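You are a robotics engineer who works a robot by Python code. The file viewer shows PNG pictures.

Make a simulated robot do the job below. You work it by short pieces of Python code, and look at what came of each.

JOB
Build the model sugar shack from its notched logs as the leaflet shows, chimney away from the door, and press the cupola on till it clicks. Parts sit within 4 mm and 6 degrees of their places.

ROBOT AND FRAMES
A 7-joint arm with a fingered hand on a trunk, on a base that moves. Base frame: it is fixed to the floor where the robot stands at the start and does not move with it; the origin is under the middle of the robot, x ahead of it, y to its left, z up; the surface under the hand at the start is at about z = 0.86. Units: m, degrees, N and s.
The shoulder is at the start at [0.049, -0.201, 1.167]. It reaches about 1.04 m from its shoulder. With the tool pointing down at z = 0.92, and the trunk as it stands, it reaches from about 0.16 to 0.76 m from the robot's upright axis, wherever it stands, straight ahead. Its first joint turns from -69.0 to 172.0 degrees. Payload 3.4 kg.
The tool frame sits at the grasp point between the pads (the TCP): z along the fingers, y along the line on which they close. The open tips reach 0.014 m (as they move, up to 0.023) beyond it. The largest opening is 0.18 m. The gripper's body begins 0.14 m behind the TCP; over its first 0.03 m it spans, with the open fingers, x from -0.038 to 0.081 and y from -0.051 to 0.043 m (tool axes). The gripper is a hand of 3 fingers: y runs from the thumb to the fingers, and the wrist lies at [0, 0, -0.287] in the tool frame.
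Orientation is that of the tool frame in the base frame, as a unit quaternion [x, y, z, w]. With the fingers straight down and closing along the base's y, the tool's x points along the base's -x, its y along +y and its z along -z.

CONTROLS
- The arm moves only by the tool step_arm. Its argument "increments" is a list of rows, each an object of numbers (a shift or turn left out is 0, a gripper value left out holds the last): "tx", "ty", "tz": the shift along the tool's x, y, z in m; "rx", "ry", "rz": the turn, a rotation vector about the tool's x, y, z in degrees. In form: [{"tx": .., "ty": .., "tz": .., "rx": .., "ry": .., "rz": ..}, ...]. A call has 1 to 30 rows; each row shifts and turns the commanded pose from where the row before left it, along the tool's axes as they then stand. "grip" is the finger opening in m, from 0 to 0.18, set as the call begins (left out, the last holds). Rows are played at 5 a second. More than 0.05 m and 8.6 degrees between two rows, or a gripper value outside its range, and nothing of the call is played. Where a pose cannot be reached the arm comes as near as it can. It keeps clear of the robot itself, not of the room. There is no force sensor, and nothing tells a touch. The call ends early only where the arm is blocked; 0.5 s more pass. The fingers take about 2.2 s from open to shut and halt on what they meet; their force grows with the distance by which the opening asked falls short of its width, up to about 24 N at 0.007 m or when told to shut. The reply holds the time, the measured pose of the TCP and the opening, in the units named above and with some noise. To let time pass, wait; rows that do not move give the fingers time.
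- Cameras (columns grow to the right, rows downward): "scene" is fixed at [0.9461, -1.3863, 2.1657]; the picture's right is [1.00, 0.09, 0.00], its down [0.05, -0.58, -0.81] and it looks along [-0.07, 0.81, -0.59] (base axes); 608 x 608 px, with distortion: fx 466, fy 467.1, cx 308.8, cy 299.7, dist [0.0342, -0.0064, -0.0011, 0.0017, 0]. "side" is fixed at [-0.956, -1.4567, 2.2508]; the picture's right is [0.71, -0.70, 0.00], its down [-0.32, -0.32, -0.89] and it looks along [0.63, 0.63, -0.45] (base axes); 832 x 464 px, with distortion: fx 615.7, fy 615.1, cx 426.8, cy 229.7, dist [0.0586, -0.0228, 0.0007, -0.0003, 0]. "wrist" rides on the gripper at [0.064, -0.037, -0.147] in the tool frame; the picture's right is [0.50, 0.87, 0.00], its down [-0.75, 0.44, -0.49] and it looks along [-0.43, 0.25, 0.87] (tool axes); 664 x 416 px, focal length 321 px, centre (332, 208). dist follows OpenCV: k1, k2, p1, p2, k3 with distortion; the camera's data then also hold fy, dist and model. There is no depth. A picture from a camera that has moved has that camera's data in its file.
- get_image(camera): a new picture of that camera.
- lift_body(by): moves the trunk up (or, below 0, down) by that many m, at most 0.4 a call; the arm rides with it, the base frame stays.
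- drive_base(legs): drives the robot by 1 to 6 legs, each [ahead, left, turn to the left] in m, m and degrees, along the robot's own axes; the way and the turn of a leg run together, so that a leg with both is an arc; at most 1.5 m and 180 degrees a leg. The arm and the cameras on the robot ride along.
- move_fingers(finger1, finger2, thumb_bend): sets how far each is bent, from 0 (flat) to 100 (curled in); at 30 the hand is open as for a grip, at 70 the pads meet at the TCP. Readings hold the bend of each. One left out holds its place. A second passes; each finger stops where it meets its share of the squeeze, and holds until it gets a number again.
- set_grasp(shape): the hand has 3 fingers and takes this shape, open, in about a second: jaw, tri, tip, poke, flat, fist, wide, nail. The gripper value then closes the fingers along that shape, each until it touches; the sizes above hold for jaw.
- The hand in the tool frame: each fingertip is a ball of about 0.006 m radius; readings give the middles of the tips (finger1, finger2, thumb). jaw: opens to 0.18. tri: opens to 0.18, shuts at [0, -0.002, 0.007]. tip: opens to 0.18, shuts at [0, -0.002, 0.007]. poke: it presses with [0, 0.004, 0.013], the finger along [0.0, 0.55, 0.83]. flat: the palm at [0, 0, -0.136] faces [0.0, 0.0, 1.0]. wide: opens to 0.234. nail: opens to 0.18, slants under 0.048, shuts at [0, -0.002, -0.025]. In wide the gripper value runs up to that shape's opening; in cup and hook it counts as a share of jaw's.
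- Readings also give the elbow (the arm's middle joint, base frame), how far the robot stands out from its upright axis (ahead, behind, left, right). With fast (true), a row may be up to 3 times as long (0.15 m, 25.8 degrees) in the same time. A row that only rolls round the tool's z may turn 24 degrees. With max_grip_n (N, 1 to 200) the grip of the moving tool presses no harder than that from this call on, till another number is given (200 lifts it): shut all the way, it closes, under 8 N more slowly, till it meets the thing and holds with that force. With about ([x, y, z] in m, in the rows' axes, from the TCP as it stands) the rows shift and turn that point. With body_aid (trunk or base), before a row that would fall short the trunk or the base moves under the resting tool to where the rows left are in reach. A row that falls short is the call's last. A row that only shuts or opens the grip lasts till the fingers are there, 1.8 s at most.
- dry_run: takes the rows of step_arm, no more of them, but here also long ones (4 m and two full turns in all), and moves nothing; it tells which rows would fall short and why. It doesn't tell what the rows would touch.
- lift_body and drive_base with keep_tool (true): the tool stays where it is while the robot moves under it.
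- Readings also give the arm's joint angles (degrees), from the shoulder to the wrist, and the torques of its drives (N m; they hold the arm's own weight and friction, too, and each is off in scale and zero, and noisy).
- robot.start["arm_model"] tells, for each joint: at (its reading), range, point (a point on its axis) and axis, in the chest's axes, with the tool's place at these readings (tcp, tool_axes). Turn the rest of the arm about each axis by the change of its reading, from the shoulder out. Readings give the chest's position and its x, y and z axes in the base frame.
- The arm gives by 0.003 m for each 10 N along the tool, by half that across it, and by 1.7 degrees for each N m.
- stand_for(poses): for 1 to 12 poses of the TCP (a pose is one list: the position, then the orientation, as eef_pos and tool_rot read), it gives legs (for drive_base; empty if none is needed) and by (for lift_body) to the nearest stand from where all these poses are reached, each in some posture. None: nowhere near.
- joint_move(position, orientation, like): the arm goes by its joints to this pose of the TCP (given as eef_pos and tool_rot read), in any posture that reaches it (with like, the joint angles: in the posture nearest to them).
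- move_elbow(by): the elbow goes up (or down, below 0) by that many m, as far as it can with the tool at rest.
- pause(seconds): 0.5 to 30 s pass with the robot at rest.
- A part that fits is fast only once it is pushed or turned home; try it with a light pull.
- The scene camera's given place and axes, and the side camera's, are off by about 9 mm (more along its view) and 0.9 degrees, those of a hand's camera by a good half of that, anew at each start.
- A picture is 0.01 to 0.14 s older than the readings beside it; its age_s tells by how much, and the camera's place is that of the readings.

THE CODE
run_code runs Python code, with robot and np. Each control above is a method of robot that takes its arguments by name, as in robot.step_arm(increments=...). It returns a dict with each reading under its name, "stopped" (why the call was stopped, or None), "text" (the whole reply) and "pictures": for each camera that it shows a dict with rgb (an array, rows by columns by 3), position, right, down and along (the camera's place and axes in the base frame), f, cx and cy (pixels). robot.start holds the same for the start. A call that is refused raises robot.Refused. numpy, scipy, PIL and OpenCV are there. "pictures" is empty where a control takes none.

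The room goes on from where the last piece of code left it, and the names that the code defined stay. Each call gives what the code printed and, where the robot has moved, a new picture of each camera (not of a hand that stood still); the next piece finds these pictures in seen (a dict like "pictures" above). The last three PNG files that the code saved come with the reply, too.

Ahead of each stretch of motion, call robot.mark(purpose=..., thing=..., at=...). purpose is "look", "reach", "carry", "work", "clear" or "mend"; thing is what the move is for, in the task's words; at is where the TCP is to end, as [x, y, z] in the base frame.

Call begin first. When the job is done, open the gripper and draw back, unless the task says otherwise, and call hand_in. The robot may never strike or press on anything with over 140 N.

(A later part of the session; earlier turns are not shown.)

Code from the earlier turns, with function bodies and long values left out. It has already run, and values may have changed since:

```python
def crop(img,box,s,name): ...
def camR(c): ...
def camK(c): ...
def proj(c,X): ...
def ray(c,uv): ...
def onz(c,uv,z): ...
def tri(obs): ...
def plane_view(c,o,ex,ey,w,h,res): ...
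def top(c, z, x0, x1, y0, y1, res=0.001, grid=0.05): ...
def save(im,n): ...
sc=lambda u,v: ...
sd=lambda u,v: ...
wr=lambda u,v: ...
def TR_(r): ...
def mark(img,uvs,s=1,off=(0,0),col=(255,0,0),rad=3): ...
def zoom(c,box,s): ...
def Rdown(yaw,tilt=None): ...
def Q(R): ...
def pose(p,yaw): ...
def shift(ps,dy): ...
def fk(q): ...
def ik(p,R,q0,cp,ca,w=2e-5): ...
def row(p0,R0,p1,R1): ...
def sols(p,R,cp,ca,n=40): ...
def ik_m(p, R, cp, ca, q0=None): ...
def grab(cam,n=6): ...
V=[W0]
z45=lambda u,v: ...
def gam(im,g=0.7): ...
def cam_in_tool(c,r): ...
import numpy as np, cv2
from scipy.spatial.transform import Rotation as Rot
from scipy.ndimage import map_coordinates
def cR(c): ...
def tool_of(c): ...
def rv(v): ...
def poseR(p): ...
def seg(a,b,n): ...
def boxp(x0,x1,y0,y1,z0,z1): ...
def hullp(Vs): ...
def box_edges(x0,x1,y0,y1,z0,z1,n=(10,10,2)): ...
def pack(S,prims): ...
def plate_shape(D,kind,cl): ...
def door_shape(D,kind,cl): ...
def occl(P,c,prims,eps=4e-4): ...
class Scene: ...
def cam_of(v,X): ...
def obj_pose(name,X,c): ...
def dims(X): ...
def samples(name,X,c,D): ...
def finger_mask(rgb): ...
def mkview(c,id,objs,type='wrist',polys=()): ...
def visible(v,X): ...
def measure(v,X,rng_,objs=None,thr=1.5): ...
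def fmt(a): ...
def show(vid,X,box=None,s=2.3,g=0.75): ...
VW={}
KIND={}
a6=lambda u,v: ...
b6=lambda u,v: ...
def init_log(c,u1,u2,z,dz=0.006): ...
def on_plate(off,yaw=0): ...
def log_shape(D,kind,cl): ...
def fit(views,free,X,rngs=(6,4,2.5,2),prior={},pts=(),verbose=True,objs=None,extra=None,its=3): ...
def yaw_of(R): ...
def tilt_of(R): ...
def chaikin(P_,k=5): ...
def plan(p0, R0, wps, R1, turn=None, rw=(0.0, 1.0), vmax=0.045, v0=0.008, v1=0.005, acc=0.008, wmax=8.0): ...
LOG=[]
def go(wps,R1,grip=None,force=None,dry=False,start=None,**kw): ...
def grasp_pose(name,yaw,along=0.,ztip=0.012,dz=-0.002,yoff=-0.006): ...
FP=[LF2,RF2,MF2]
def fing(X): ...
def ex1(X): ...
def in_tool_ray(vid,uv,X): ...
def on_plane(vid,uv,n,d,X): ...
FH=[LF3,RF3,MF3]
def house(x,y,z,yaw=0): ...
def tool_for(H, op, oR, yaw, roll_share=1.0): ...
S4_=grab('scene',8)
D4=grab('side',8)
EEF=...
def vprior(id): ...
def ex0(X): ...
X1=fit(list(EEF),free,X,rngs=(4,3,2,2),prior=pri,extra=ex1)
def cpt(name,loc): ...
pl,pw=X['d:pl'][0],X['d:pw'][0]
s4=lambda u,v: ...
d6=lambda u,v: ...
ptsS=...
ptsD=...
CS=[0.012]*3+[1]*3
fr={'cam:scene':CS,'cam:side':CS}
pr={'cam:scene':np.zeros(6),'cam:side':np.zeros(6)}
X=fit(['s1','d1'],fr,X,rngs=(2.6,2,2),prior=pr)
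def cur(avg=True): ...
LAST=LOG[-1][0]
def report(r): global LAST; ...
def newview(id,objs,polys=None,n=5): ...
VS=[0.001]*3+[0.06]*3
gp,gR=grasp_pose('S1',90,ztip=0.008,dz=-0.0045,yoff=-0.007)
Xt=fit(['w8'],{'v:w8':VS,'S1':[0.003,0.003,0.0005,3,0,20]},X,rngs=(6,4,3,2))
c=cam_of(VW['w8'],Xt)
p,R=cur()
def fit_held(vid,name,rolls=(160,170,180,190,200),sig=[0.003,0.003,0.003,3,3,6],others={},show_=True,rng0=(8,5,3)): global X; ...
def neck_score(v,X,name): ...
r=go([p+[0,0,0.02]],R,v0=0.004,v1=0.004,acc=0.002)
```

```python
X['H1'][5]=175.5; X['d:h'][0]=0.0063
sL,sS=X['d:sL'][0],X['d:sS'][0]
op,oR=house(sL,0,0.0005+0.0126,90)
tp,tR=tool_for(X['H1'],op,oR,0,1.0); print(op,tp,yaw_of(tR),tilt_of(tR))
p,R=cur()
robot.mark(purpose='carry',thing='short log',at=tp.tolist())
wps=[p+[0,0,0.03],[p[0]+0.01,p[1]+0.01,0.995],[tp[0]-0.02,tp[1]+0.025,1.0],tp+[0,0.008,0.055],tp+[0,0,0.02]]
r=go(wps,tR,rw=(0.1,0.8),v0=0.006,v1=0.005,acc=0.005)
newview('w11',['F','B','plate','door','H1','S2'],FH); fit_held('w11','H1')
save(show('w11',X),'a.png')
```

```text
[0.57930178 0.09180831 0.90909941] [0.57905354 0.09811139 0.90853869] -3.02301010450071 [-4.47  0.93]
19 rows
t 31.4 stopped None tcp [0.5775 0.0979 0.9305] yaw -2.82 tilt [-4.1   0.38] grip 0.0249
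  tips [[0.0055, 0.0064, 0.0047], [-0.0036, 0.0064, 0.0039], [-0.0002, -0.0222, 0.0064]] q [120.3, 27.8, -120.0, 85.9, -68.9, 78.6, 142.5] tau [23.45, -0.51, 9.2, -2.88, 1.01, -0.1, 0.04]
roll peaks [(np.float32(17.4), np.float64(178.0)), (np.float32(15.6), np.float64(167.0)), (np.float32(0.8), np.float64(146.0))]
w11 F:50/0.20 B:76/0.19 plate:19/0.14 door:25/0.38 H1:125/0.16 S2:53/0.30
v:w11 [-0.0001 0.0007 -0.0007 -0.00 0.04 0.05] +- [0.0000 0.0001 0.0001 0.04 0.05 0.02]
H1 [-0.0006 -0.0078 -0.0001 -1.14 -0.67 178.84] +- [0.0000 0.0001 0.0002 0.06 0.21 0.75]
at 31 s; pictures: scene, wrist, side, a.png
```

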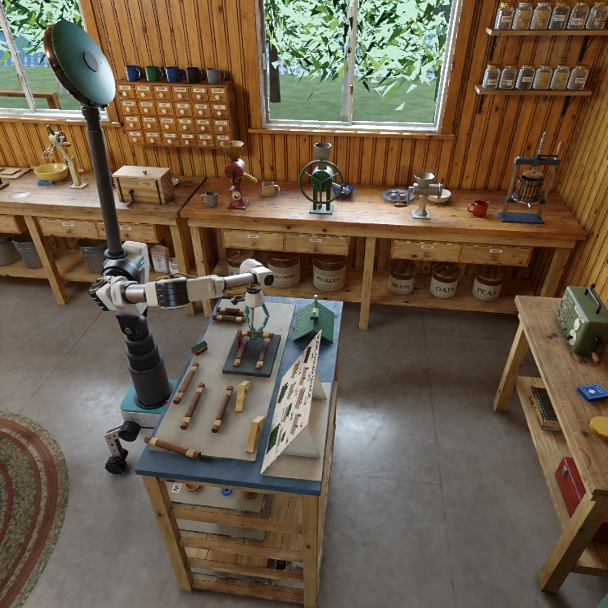

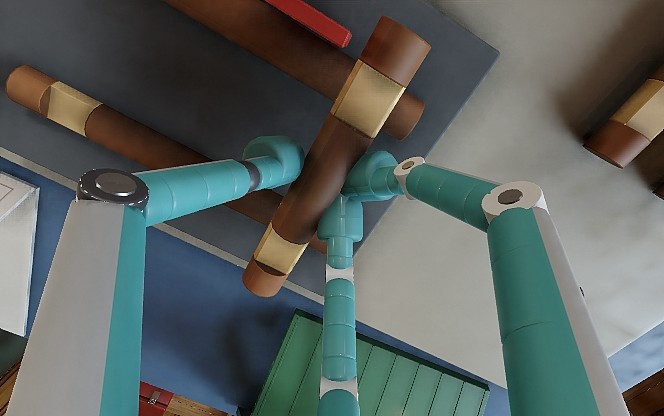

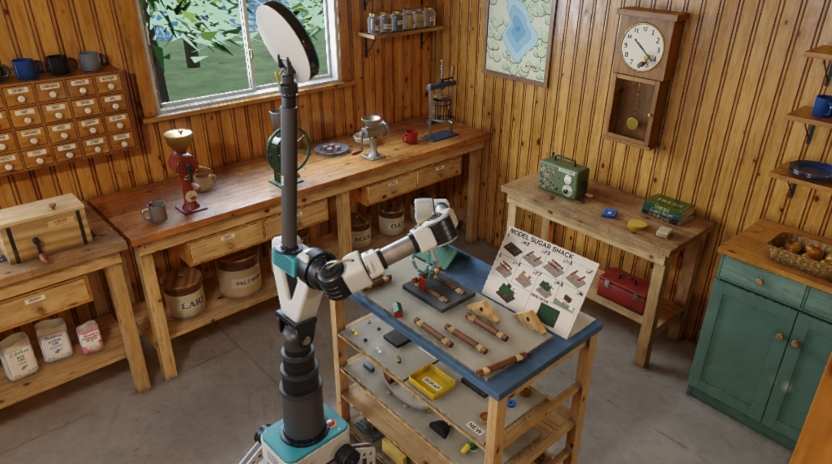

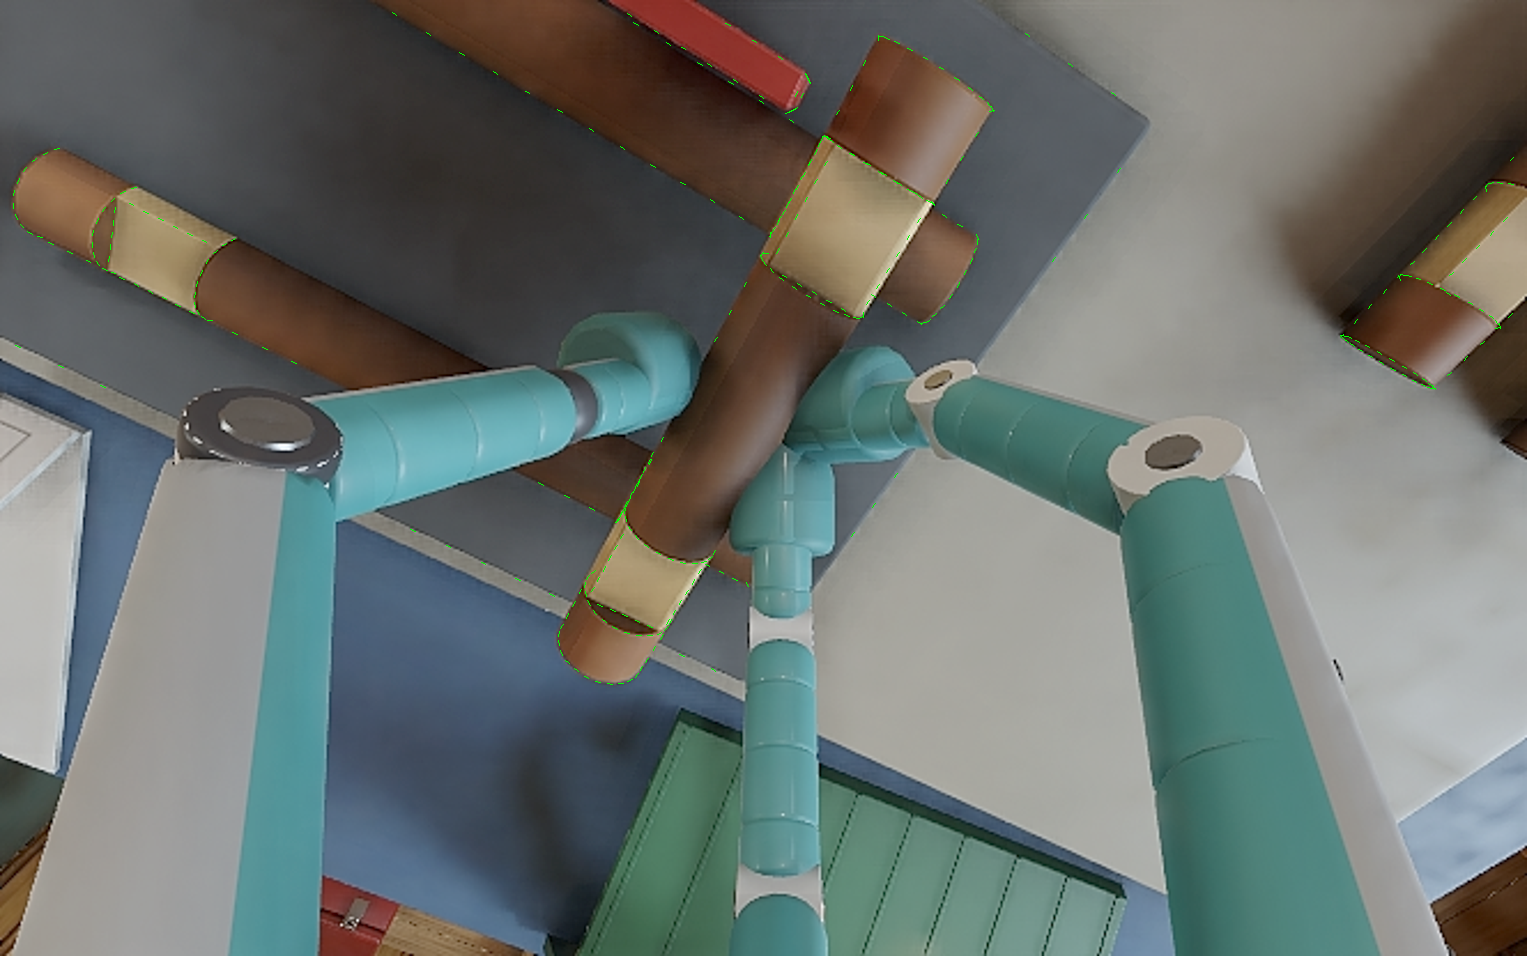

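```python
def held_err(vid,name,op,oR):
    c=cam_of(VW[vid],X); p,R=obj_pose(name,X,c); Rh=poseR(X['plate'])
    if (R[:,0]@oR[:,0])<0: R=R@rv([0,0,180])
    print('off (house along, across, up) mm',np.round(Rh.T@(p-op)*1000,1),'rot (own x,y,z) deg',np.round(Rot.from_matrix(oR.T@R).as_rotvec(degrees=True),1))
    return c['tool']
X['H1'][5]=173
cp,cRr=held_err('w11','H1',op,oR)
tp,tR=tool_for(X['H1'],op,oR,0,0.8); print(tp-cp,yaw_of(tR),tilt_of(tR))
r=go([tp+[0,0,0.016],tp+[0,0,0.008],tp],tR,start=(cp,cRr),rw=(0,0.4),vmax=0.005,v0=0.003,v1=0.002,acc=0.001)
newview('w12',['F','B','plate','door','H1','S2'],FH); fit_held('w12','H1')
held_err('w12','H1',op,oR)
save(show('w12',X),'a.png'); save(gam(zoom(V[-1],(200,0,470,320),4)),'b.png')
```

```text
off (house along, across, up) mm [-0.9  1.6 21.7] rot (own x,y,z) deg [-2.9  0.4  0. ]
[ 0.00161269  0.00088094 -0.0218767 ] -2.8182556779472425 [-5.58  0.83]
6 rows
t 32.9 stopped None tcp [0.5795 0.0994 0.9083] yaw -2.92 tilt [-5.74  0.88] grip 0.0249
  tips [[0.0055, 0.0064, 0.0047], [-0.0036, 0.0064, 0.0039], [-0.0002, -0.0222, 0.0064]] q [118.9, 25.7, -122.0, 84.6, -69.3, 77.3, 142.8] tau [22.87, -0.76, 8.79, -2.81, 0.76, -0.23, 0.07]
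roll peaks [(np.float32(19.6), np.float64(178.0)), (np.float32(14.9), np.float64(173.0)), (np.float32(14.7), np.float64(166.0))]
w12 F:54/0.27 B:63/0.38 plate:22/0.20 door:24/0.28 H1:116/0.18 S2:28/0.24
v:w12 [-0.0004 -0.0009 -0.0001 0.09 0.06 0.07] +- [0.0000 0.0001 0.0001 0.04 0.05 0.02]
H1 [-0.0006 -0.0078 -0.0001 -1.17 -0.84 178.65] +- [0.0000 0.0001 0.0002 0.07 0.22 0.78]
off (house along, across, up) mm [-0.1 -0.5 -0.3] rot (own x,y,z) deg [4.3 0.1 0. ]
at 33 s; pictures: scene, wrist, side, a.png, b.png
```

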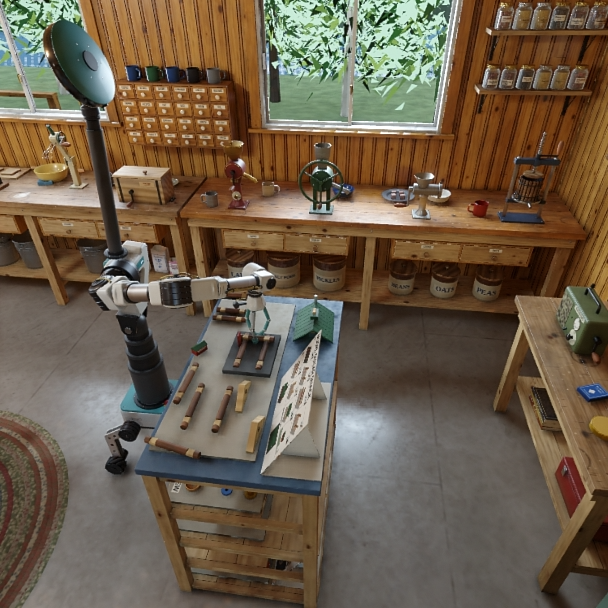

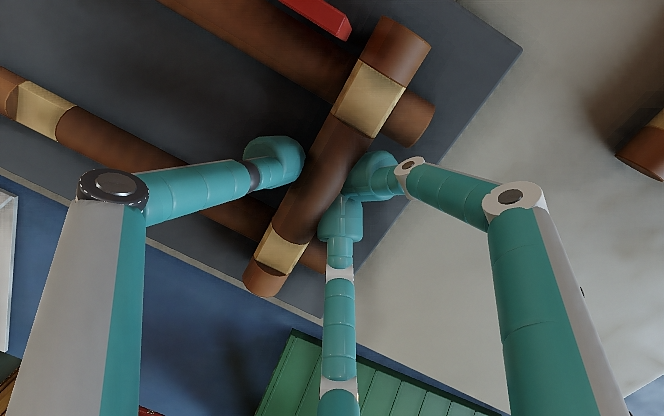

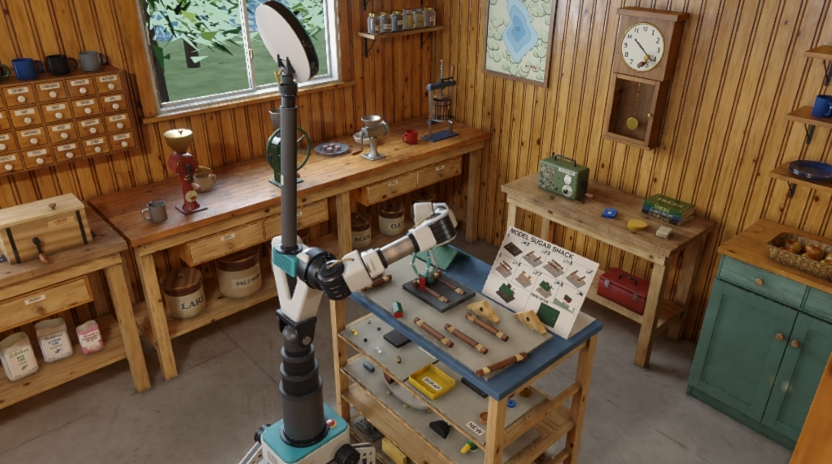

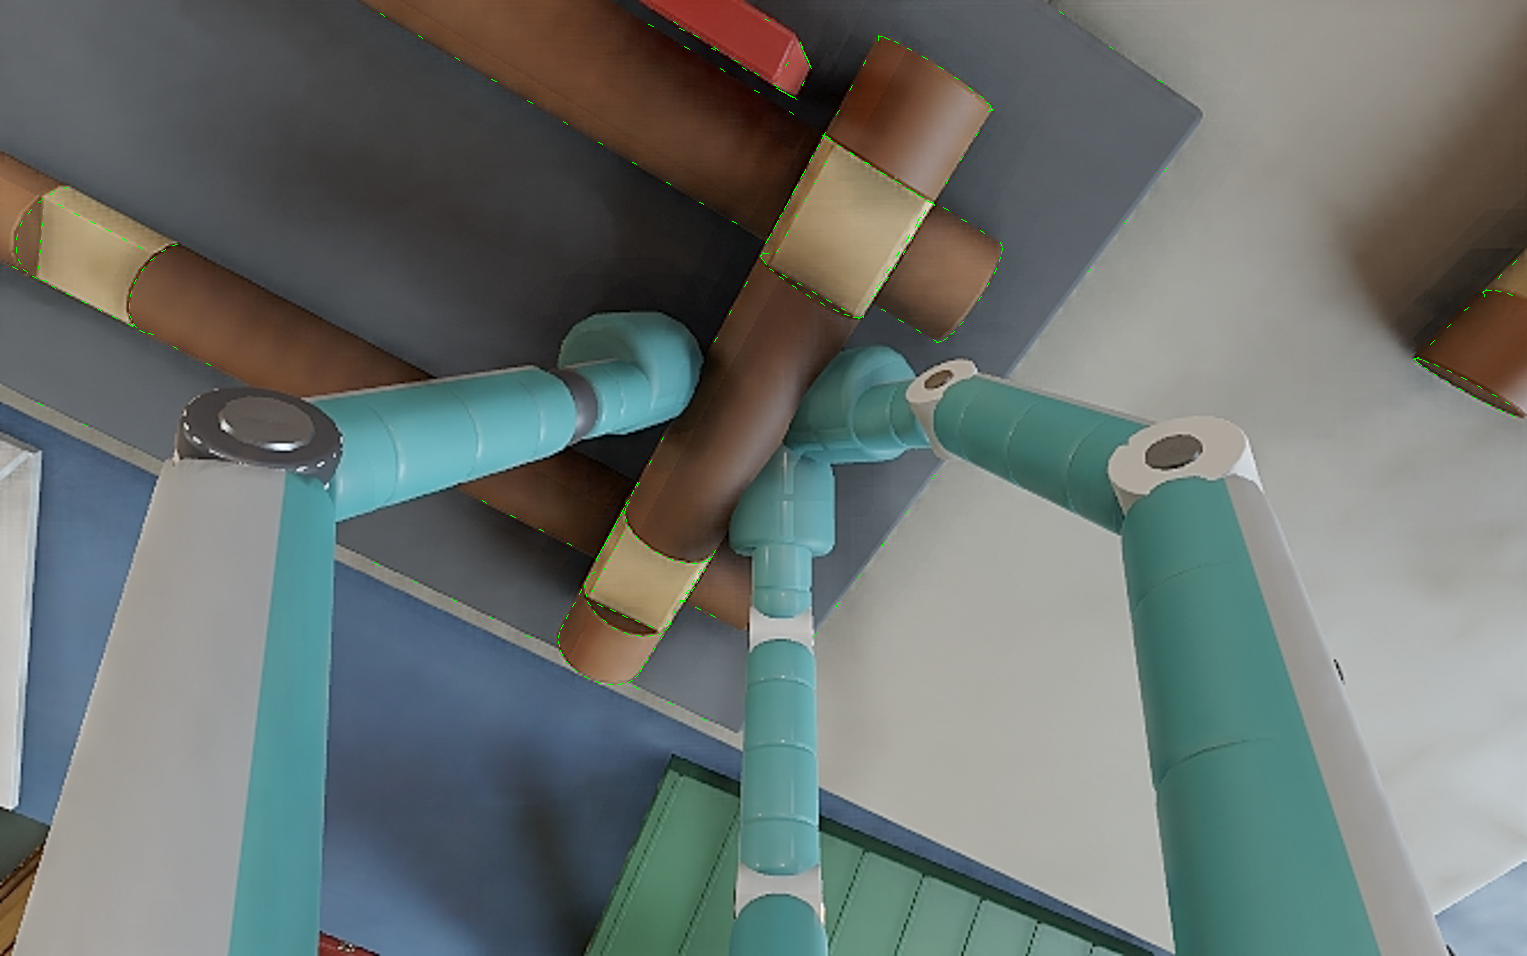

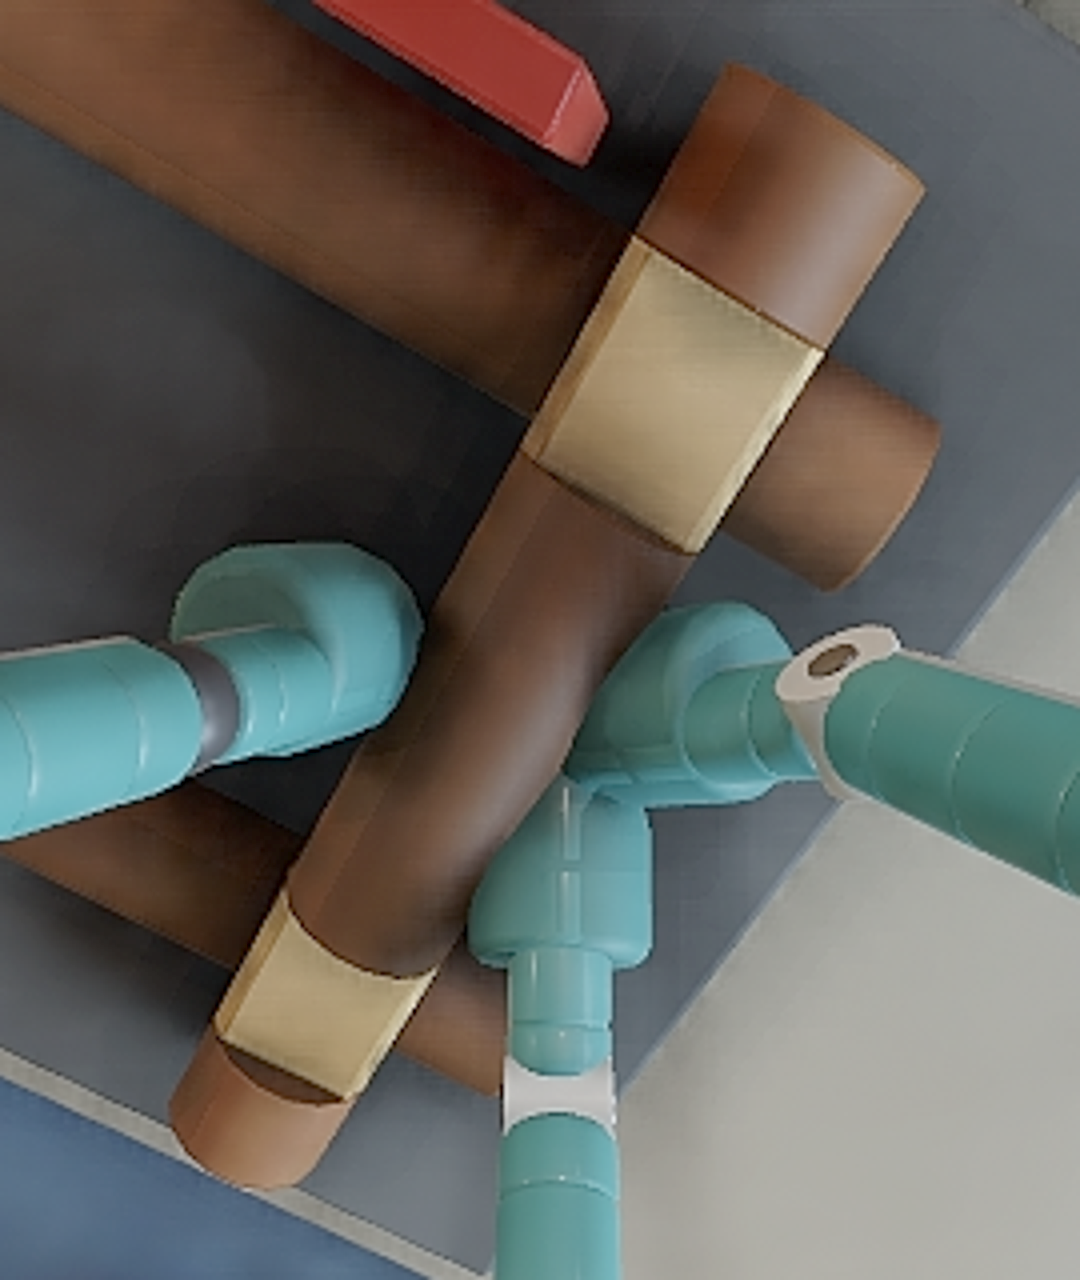

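```python
def release(thing,width=0.045,up=0.04,axis=None):
    p,R=cur(); tgt=p+(np.array([0,0,1.]) if axis is None else axis)*up
    robot.mark(purpose='clear',thing=thing,at=tgt.tolist())
    rows,_,_=plan(p,R,[tgt],R,v0=0.003,v1=0.012,acc=0.004)
    r=robot.step_arm(increments=[{},{}]+rows,grip=width); report(r); return r
def rel(name,op,oR):
    p,R=X[name][:3],poseR(X[name]); Rh=poseR(X['plate'])
    if (R[:,0]@oR[:,0])<0: R=R@rv([0,0,180])
    print(name,'off mm',np.round(Rh.T@(p-op)*1000,1),'rot deg',np.round(Rot.from_matrix(oR.T@R).as_rotvec(degrees=True),1))
def pose6(p,R): return np.r_[p,Rot.from_matrix(R).as_euler('ZYX',degrees=True)]
r=release('short log')
X['P1']=pose6(op,oR); KIND['P1']='short'; TG={'P1':(op,oR)}
newview('w13',['F','B','plate','door','P1','S2'],FH)
X=fit(['w13'],{'v:w13':VS,'P1':[0.003,0.003,0.003,3,3,6]},X,rngs=(5,3,2),prior={'v:w13':vprior('w13')}); rel('P1',op,oR)
save(show('w13',X),'a.png')
```

```text
t 35.4 stopped None tcp [0.5802 0.0989 0.9479] yaw -2.71 tilt [-5.66  0.86] grip 0.045
  tips [[0.0249, 0.0153, 0.0075], [-0.0261, 0.0138, 0.0081], [-0.0005, -0.029, 0.0077]] q [121.7, 26.1, -120.4, 83.8, -67.4, 81.0, 141.6] tau [23.77, -0.78, 9.25, -3.29, 1.18, 0.05, 0.0]
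w13 F:50/0.18 B:83/0.16 plate:28/0.21 door:37/0.11 P1:123/0.13 S2:64/0.21
v:w13 [-0.0001 0.0004 -0.0010 0.07 0.04 -0.08] +- [0.0000 0.0001 0.0001 0.04 0.04 0.02]
P1 [0.5798 0.0915 0.9088 178.44 -0.09 3.08] +- [0.0001 0.0001 0.0003 0.07 0.33 1.11]
P1 off mm [-0.3 -0.5 -0.3] rot deg [ 3.1 -0.1  0.1]
at 35 s; pictures: scene, wrist, side, a.png
```

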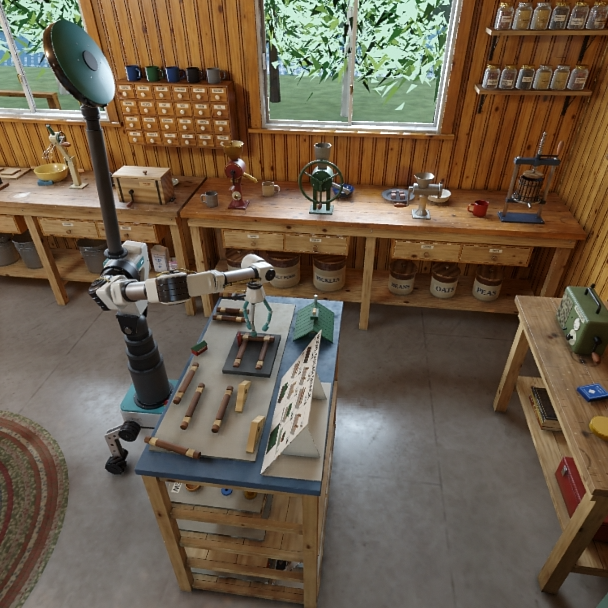

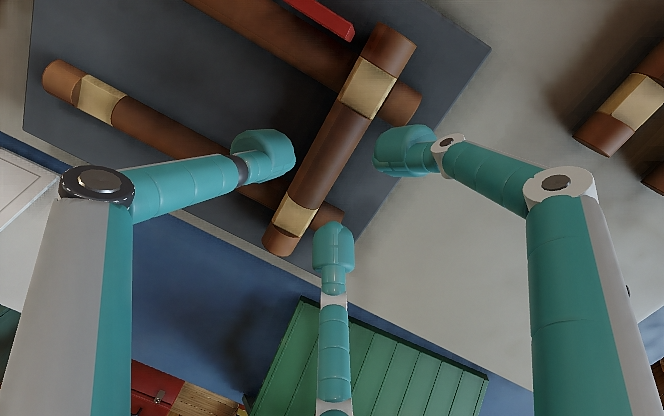

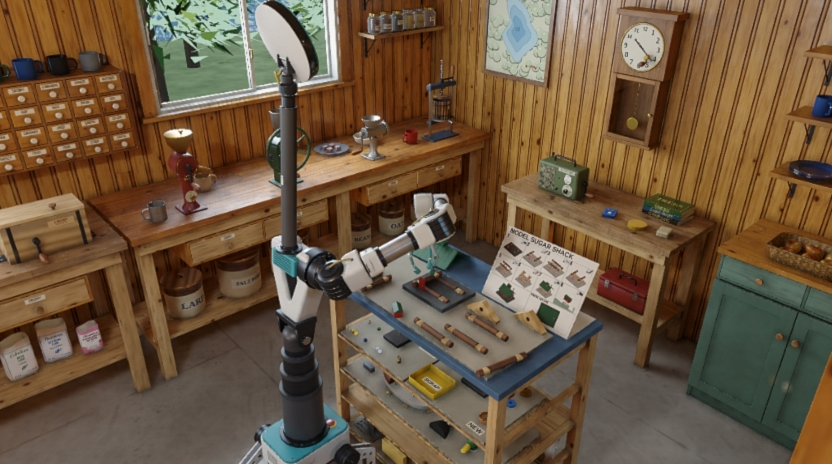

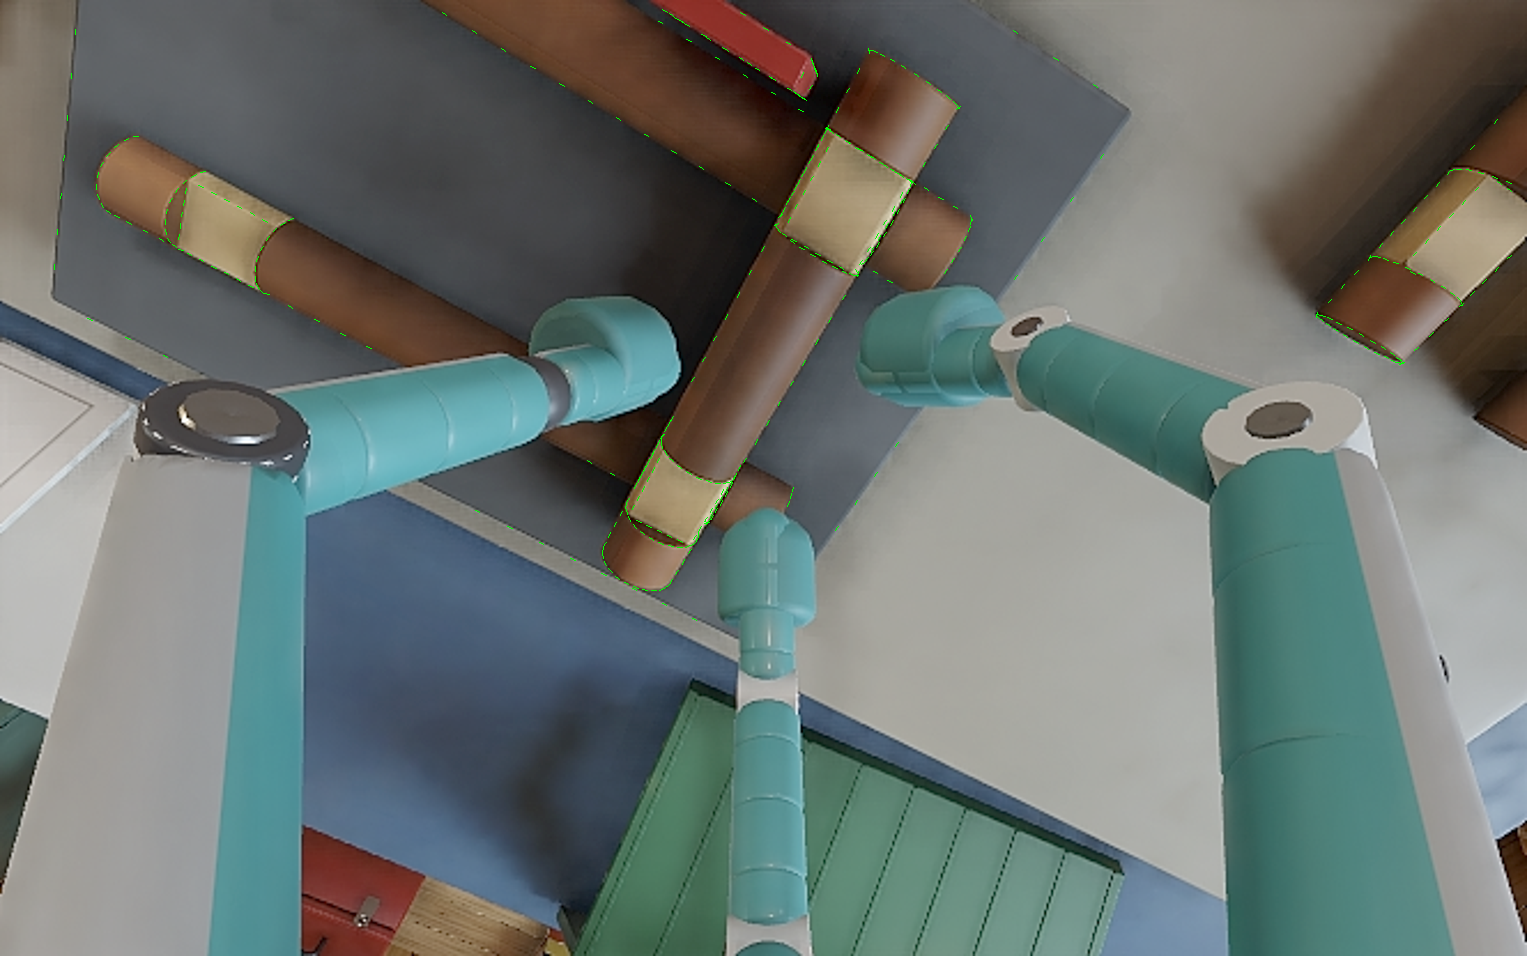

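```python
NV=[14]
def look(objs,polys=None,freeobjs={},rngs=(6,4,2.5,2),verbose=True):
    global X
    vid='w%d'%NV[0]; NV[0]+=1; newview(vid,objs,polys)
    fr={'v:'+vid:VS}; fr.update(freeobjs)
    X=fit([vid],fr,X,rngs=rngs,prior={'v:'+vid:vprior(vid)},verbose=verbose); return vid
def in_tool(vid,name):
    c=cam_of(VW[vid],X); p,R=c['tool']; op_,oR_=obj_pose(name,X,c); a=R.T@oR_[:,0]; a=a*np.sign(a[0])
    print(name,'in tool',np.round(R.T@(op_-p),4),'yaw %.1f'%np.degrees(np.arctan2(a[1],a[0]))); return R.T@(op_-p)
def gpose(name,yaw,along=0.): return grasp_pose(name,yaw,along=along,ztip=0.008,dz=-0.005,yoff=-0.0075)
gp,gR=gpose('S2',0); p,R=cur(); print(gp)
robot.mark(purpose='reach',thing='short log',at=gp.tolist())
r=go([p+[-0.01,0.02,0.025],[gp[0]+0.02,gp[1]-0.01,0.975],gp+[0,0,0.045],gp],gR,grip=0.055,rw=(0,0.7),v0=0.012,v1=0.003,acc=0.005)
vid=look(['F','B','plate','door','P1','S2','S3','S4'],freeobjs={'S2':[0.003,0.003,0.0005,3,0,3]}); in_tool(vid,'S2')
save(show(vid,X),'a.png')
```

```text
[0.42550848 0.24486438 0.8910479 ]
13 rows
t 38.4 stopped None tcp [0.4251 0.2455 0.8899] yaw -1.93 tilt [-0.17  0.33] grip 0.0546
  tips [[0.0293, 0.017, 0.0068], [-0.0284, 0.017, 0.0072], [-0.0002, -0.0343, 0.0078]] q [121.4, 15.0, -117.6, 105.0, -69.0, 65.8, 171.1] tau [20.47, 0.88, 8.85, -2.81, 0.98, -0.16, 0.09]
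w14 F:1/0.67 plate:4/0.40 S2:144/0.22 S3:85/0.20 S4:40/0.35
v:w14 [-0.0026 0.0015 0.0001 0.07 -0.01 0.05] +- [0.0001 0.0001 0.0002 0.05 0.05 0.04]
S2 [0.4253 0.2375 0.8883 -1.55 0.00 -3.29] +- [0.0001 0.0001 0.0002 0.07 0.00 0.78]
S2 in tool [-0.0022 -0.0094  0.0022] yaw -0.3
at 38 s; pictures: scene, wrist, side, a.png
```

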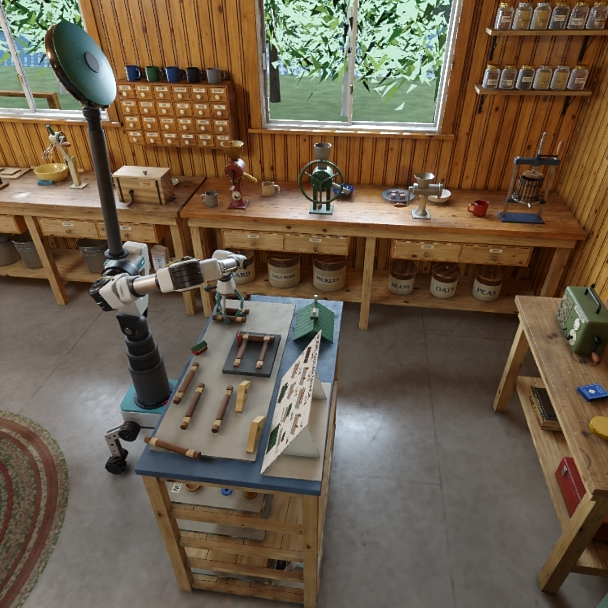

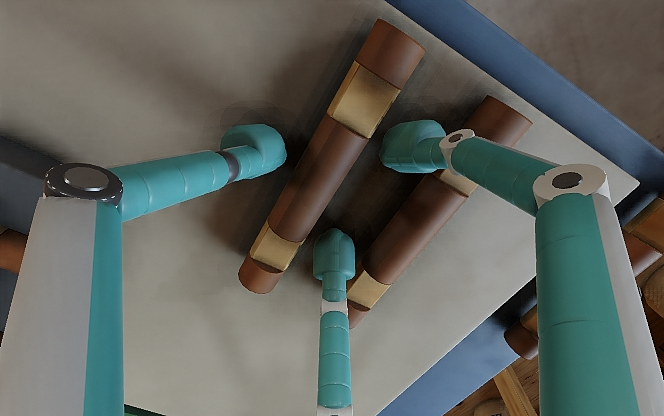

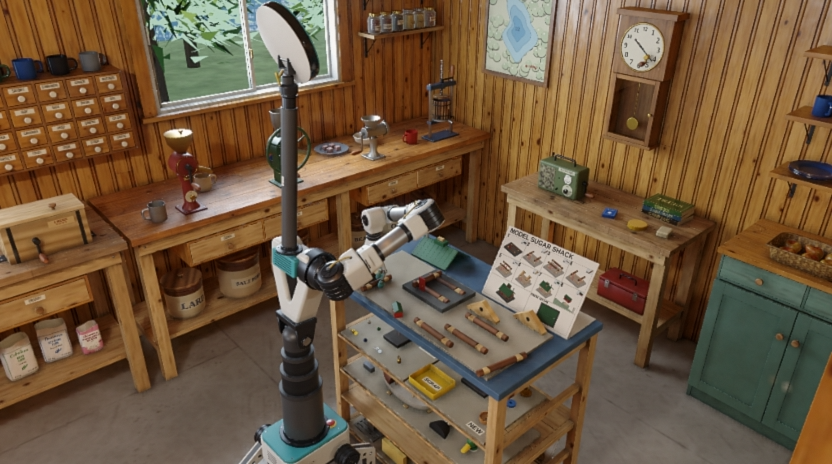

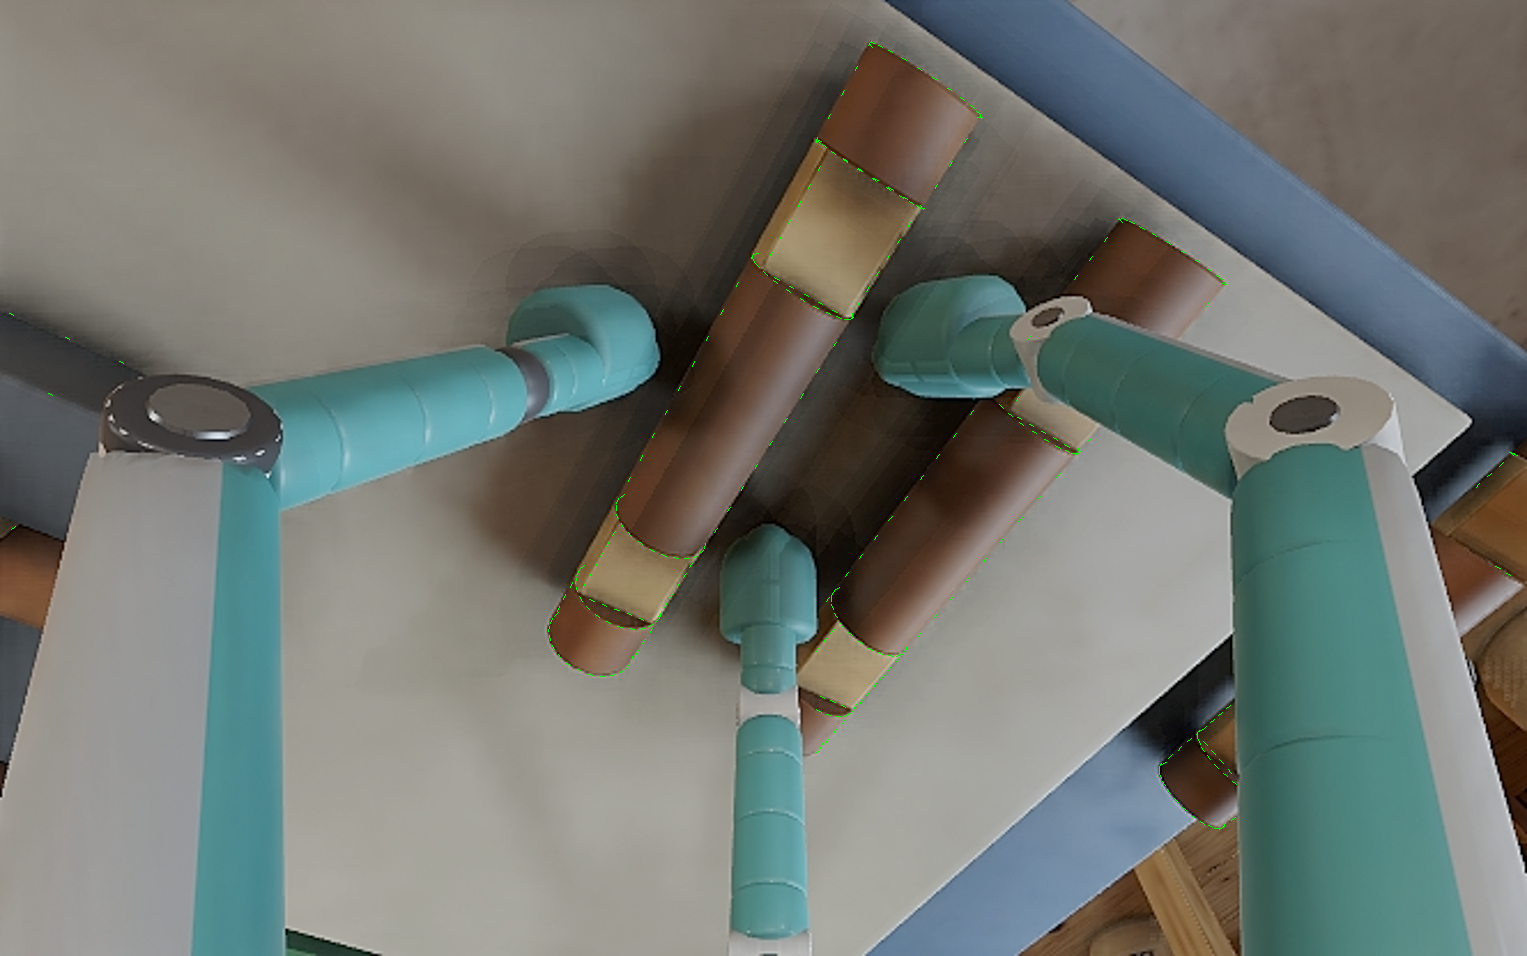

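```python
def neck_roll(vid,name,lo_=140,hi_=220):
    v=VW[vid]; Xa={k:np.array(a) for k,a in X.items()}; ro=np.arange(lo_,hi_+.1,1.); sc_=[]
    for a in ro:
        Xa[name][5]=a; sc_.append(neck_score(v,Xa,name))
    sc_=np.array(sc_); sm=np.convolve(sc_,np.exp(-0.5*(np.arange(-12,13)/5.)**2),'same')
    pk=[(round(float(sc_[i]),1),float(ro[i])) for i in range(1,len(ro)-1) if sc_[i]>sc_[i-1] and sc_[i]>=sc_[i+1]]
    print('roll peaks',sorted(pk)[::-1][:4],'smooth',ro[sm.argmax()]); return ro[sm.argmax()]
def look_held(objs,name,rngs=(8,5,3),roll=True,freeobjs={}):
    global X
    vid='w%d'%NV[0]; NV[0]+=1; newview(vid,objs+[name],FH)
    fr={'v:'+vid:VS,name:[0.003,0.003,0.003,3,3,0]}; fr.update(freeobjs); pr={'v:'+vid:vprior(vid)}
    X=fit([vid],fr,X,rngs=rngs,prior=pr,verbose=False)
    if roll: X[name][5]=neck_roll(vid,name)
    X=fit([vid],fr,X,rngs=(2.5,2),prior=pr); return vid
def close_log(thing,name,kind,objs,init):
    p,R=cur(); robot.mark(purpose='reach',thing=thing,at=p.tolist())
    r=robot.step_arm(increments=[{}],grip=0.02); report(r)
    KIND[name]=kind; X[name]=np.array([init[0],-0.0065,init[2]-0.002,0,0,180.])
    return look_held(objs,name)
vid=close_log('short log','H2','short',['plate','S3','S4'],[-0.002,0,0.002])
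save(show(vid,X,(200,0,470,320),4),'a.png')
```

```text
t 39.8 stopped None tcp [0.4255 0.2459 0.8899] yaw -1.91 tilt [-0.15  0.3 ] grip 0.0179
  tips [[0.0051, 0.0021, 0.0041], [-0.0048, 0.0024, 0.0045], [-0.0003, -0.0115, 0.0039]] q [121.4, 15.0, -117.6, 104.9, -69.1, 65.8, 171.1] tau [20.62, 1.5, 8.65, -2.35, 1.09, -0.09, 0.01]
roll peaks [(12.5, 172.0), (11.6, 174.0), (3.2, 185.0), (2.4, 194.0)] smooth 172.0
w15 plate:4/0.41 S3:72/0.22 S4:22/0.60 H2:37/0.72
v:w15 [-0.0026 0.0012 -0.0007 0.04 0.01 0.04] +- [0.0001 0.0001 0.0002 0.05 0.06 0.04]
H2 [-0.0046 -0.0067 -0.0004 1.09 0.31 172.00] +- [0.0001 0.0005 0.0009 0.47 0.85 0.00]
at 40 s; pictures: scene, wrist, side, a.png
```

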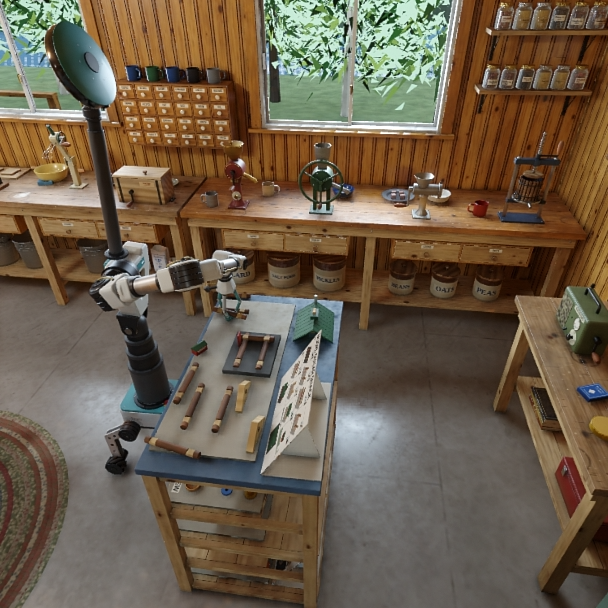

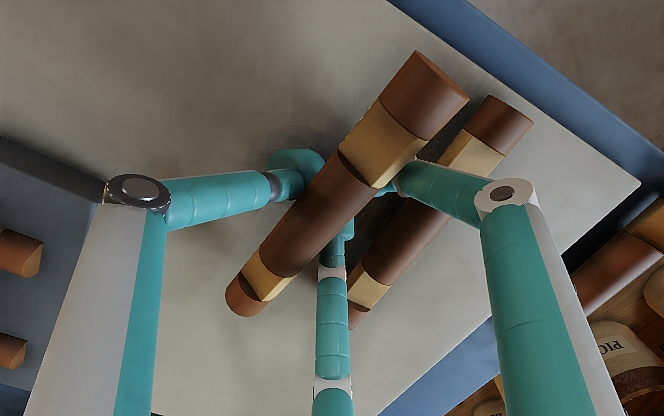

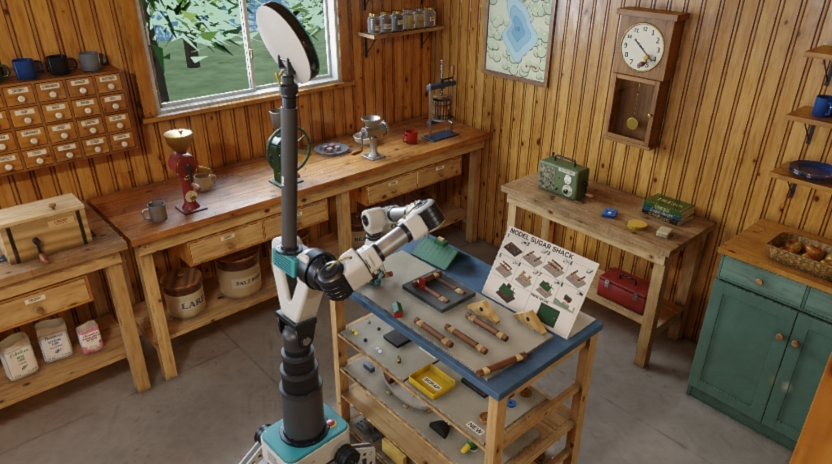

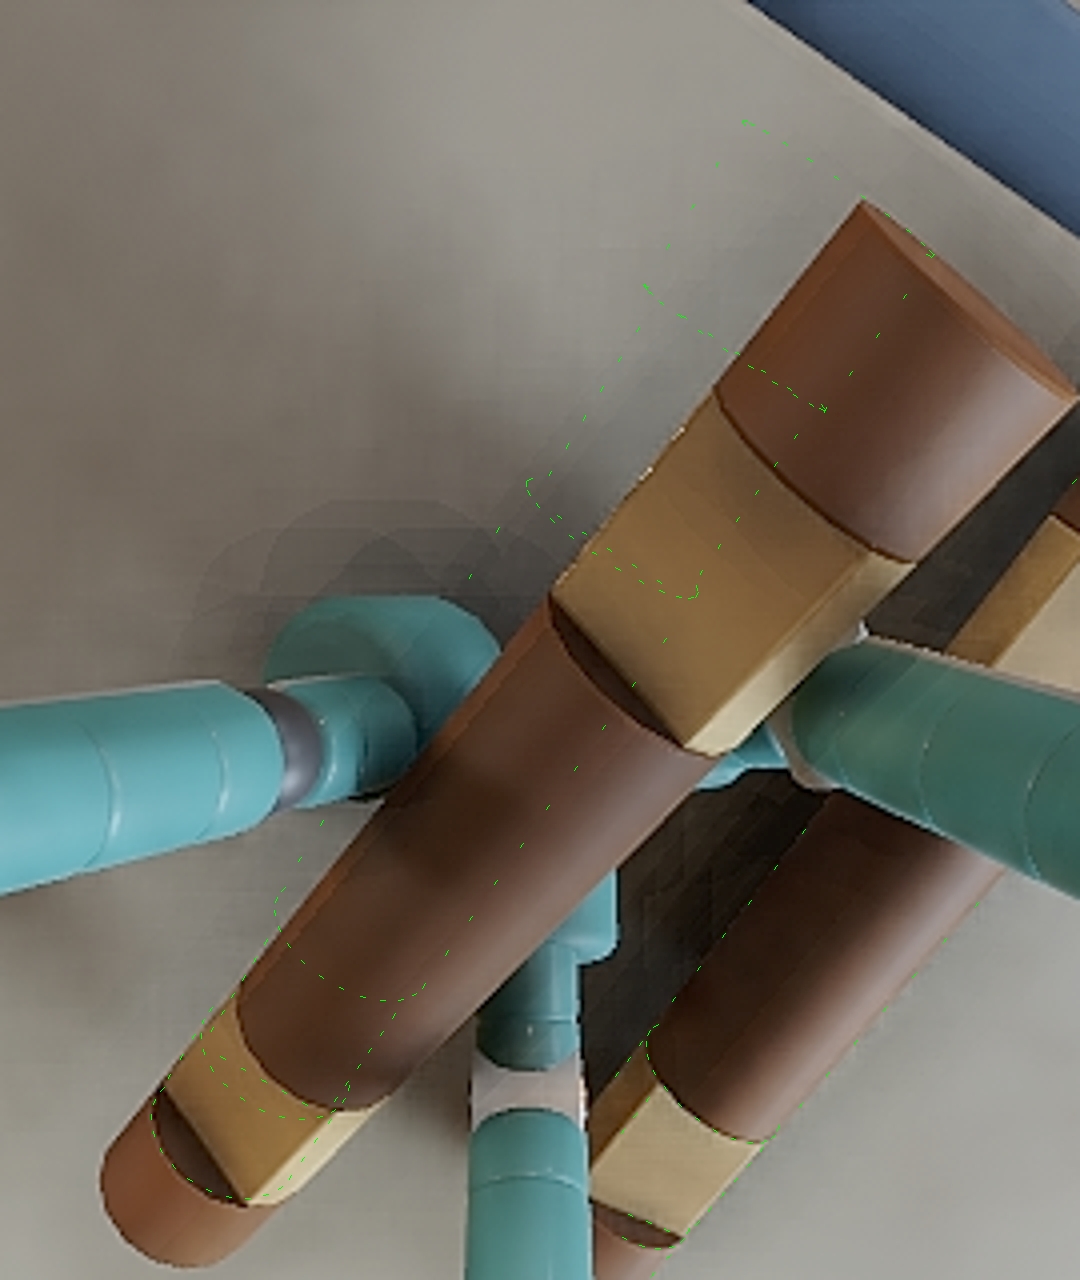

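```python
print(LAST['text'])
z4=lambda u,v:np.array([200+u/4-0.5,v/4-0.5])
X['H2']=np.array([-0.004,0.0,-0.027,3,0,135.])
pts_=[(vid,cpt('H2',[0.0753,0,0]),z4(970,298),2),(vid,cpt('H2',[-0.0753,0,0]),z4(185,1185),3),(vid,cpt('H2',[0.033,0,0]),z4(635,675),3)]
X=fit([vid],{'H2':[0.01,0.01,0.02,10,10,0]},X,rngs=(0,),pts=pts_)
X=fit([vid],{'H2':[0.01,0.01,0.02,10,10,0]},X,rngs=(10,6,4))
X['H2'][5]=neck_roll(vid,'H2',90,200)
X=fit([vid],{'H2':[0.01,0.01,0.02,10,10,5]},X,rngs=(3,2))
save(show(vid,X,(140,0,560,340),3.5),'a.png')
```

```text
time: 39.8
eef_pos: [0.4246, 0.2459, 0.8894]
tool_rot: [0.017, 1.0, -0.002, -0.003]
grip_width: 0.0179
shape: jaw
bend: [71.0, 71.0, 66.0]
fingertips: [[0.0051, 0.0021, 0.0041], [-0.0048, 0.0024, 0.0045], [-0.0003, -0.0115, 0.0039]]
joint angles: [121.4, 15.0, -117.6, 104.9, -69.1, 65.8, 171.1]
joint torques: [20.62, 1.5, 8.65, -2.35, 1.09, -0.09, 0.01]
elbow: [0.3958, -0.0796, 1.317]
joints allow a turn about the tool's z of: [20.0, -340.0]
trunk travel left (down, up): [-0.275, 0.267]
robot x, y, heading: [0.0018, 0.196, -0.0]
stands out: [0.538, 0.262, 0.262, 0.347]
chest position: [0.0333, 0.1902, 1.1675]
chest axes: [[0.9948, 0.0002, -0.1019], [0.0, 1.0, 0.0023], [0.1019, -0.0023, 0.9948]]
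pts [-0.1, 0.1, -0.1, 0.3, 0.7, -0.3]
H2 [-0.0064 -0.0061 -0.0274 4.25 11.24 135.00] +- [0.0006 0.0012 0.0029 0.93 1.98 0.00]
w15 plate:4/0.43 S3:72/0.21 S4:22/0.58 H2:152/0.23
H2 [-0.0066 -0.0052 -0.0246 5.10 8.99 135.00] +- [0.0001 0.0001 0.0002 0.10 0.19 0.00]
roll peaks [(27.4, 144.0), (5.1, 158.0), (4.3, 99.0), (1.6, 110.0)] smooth 144.0
w15 plate:4/0.43 S3:71/0.21 S4:22/0.58 H2:132/0.15
H2 [-0.0066 -0.0052 -0.0245 5.11 8.93 144.69] +- [0.0000 0.0001 0.0001 0.05 0.10 0.74]
at 40 s; pictures: a.png
```

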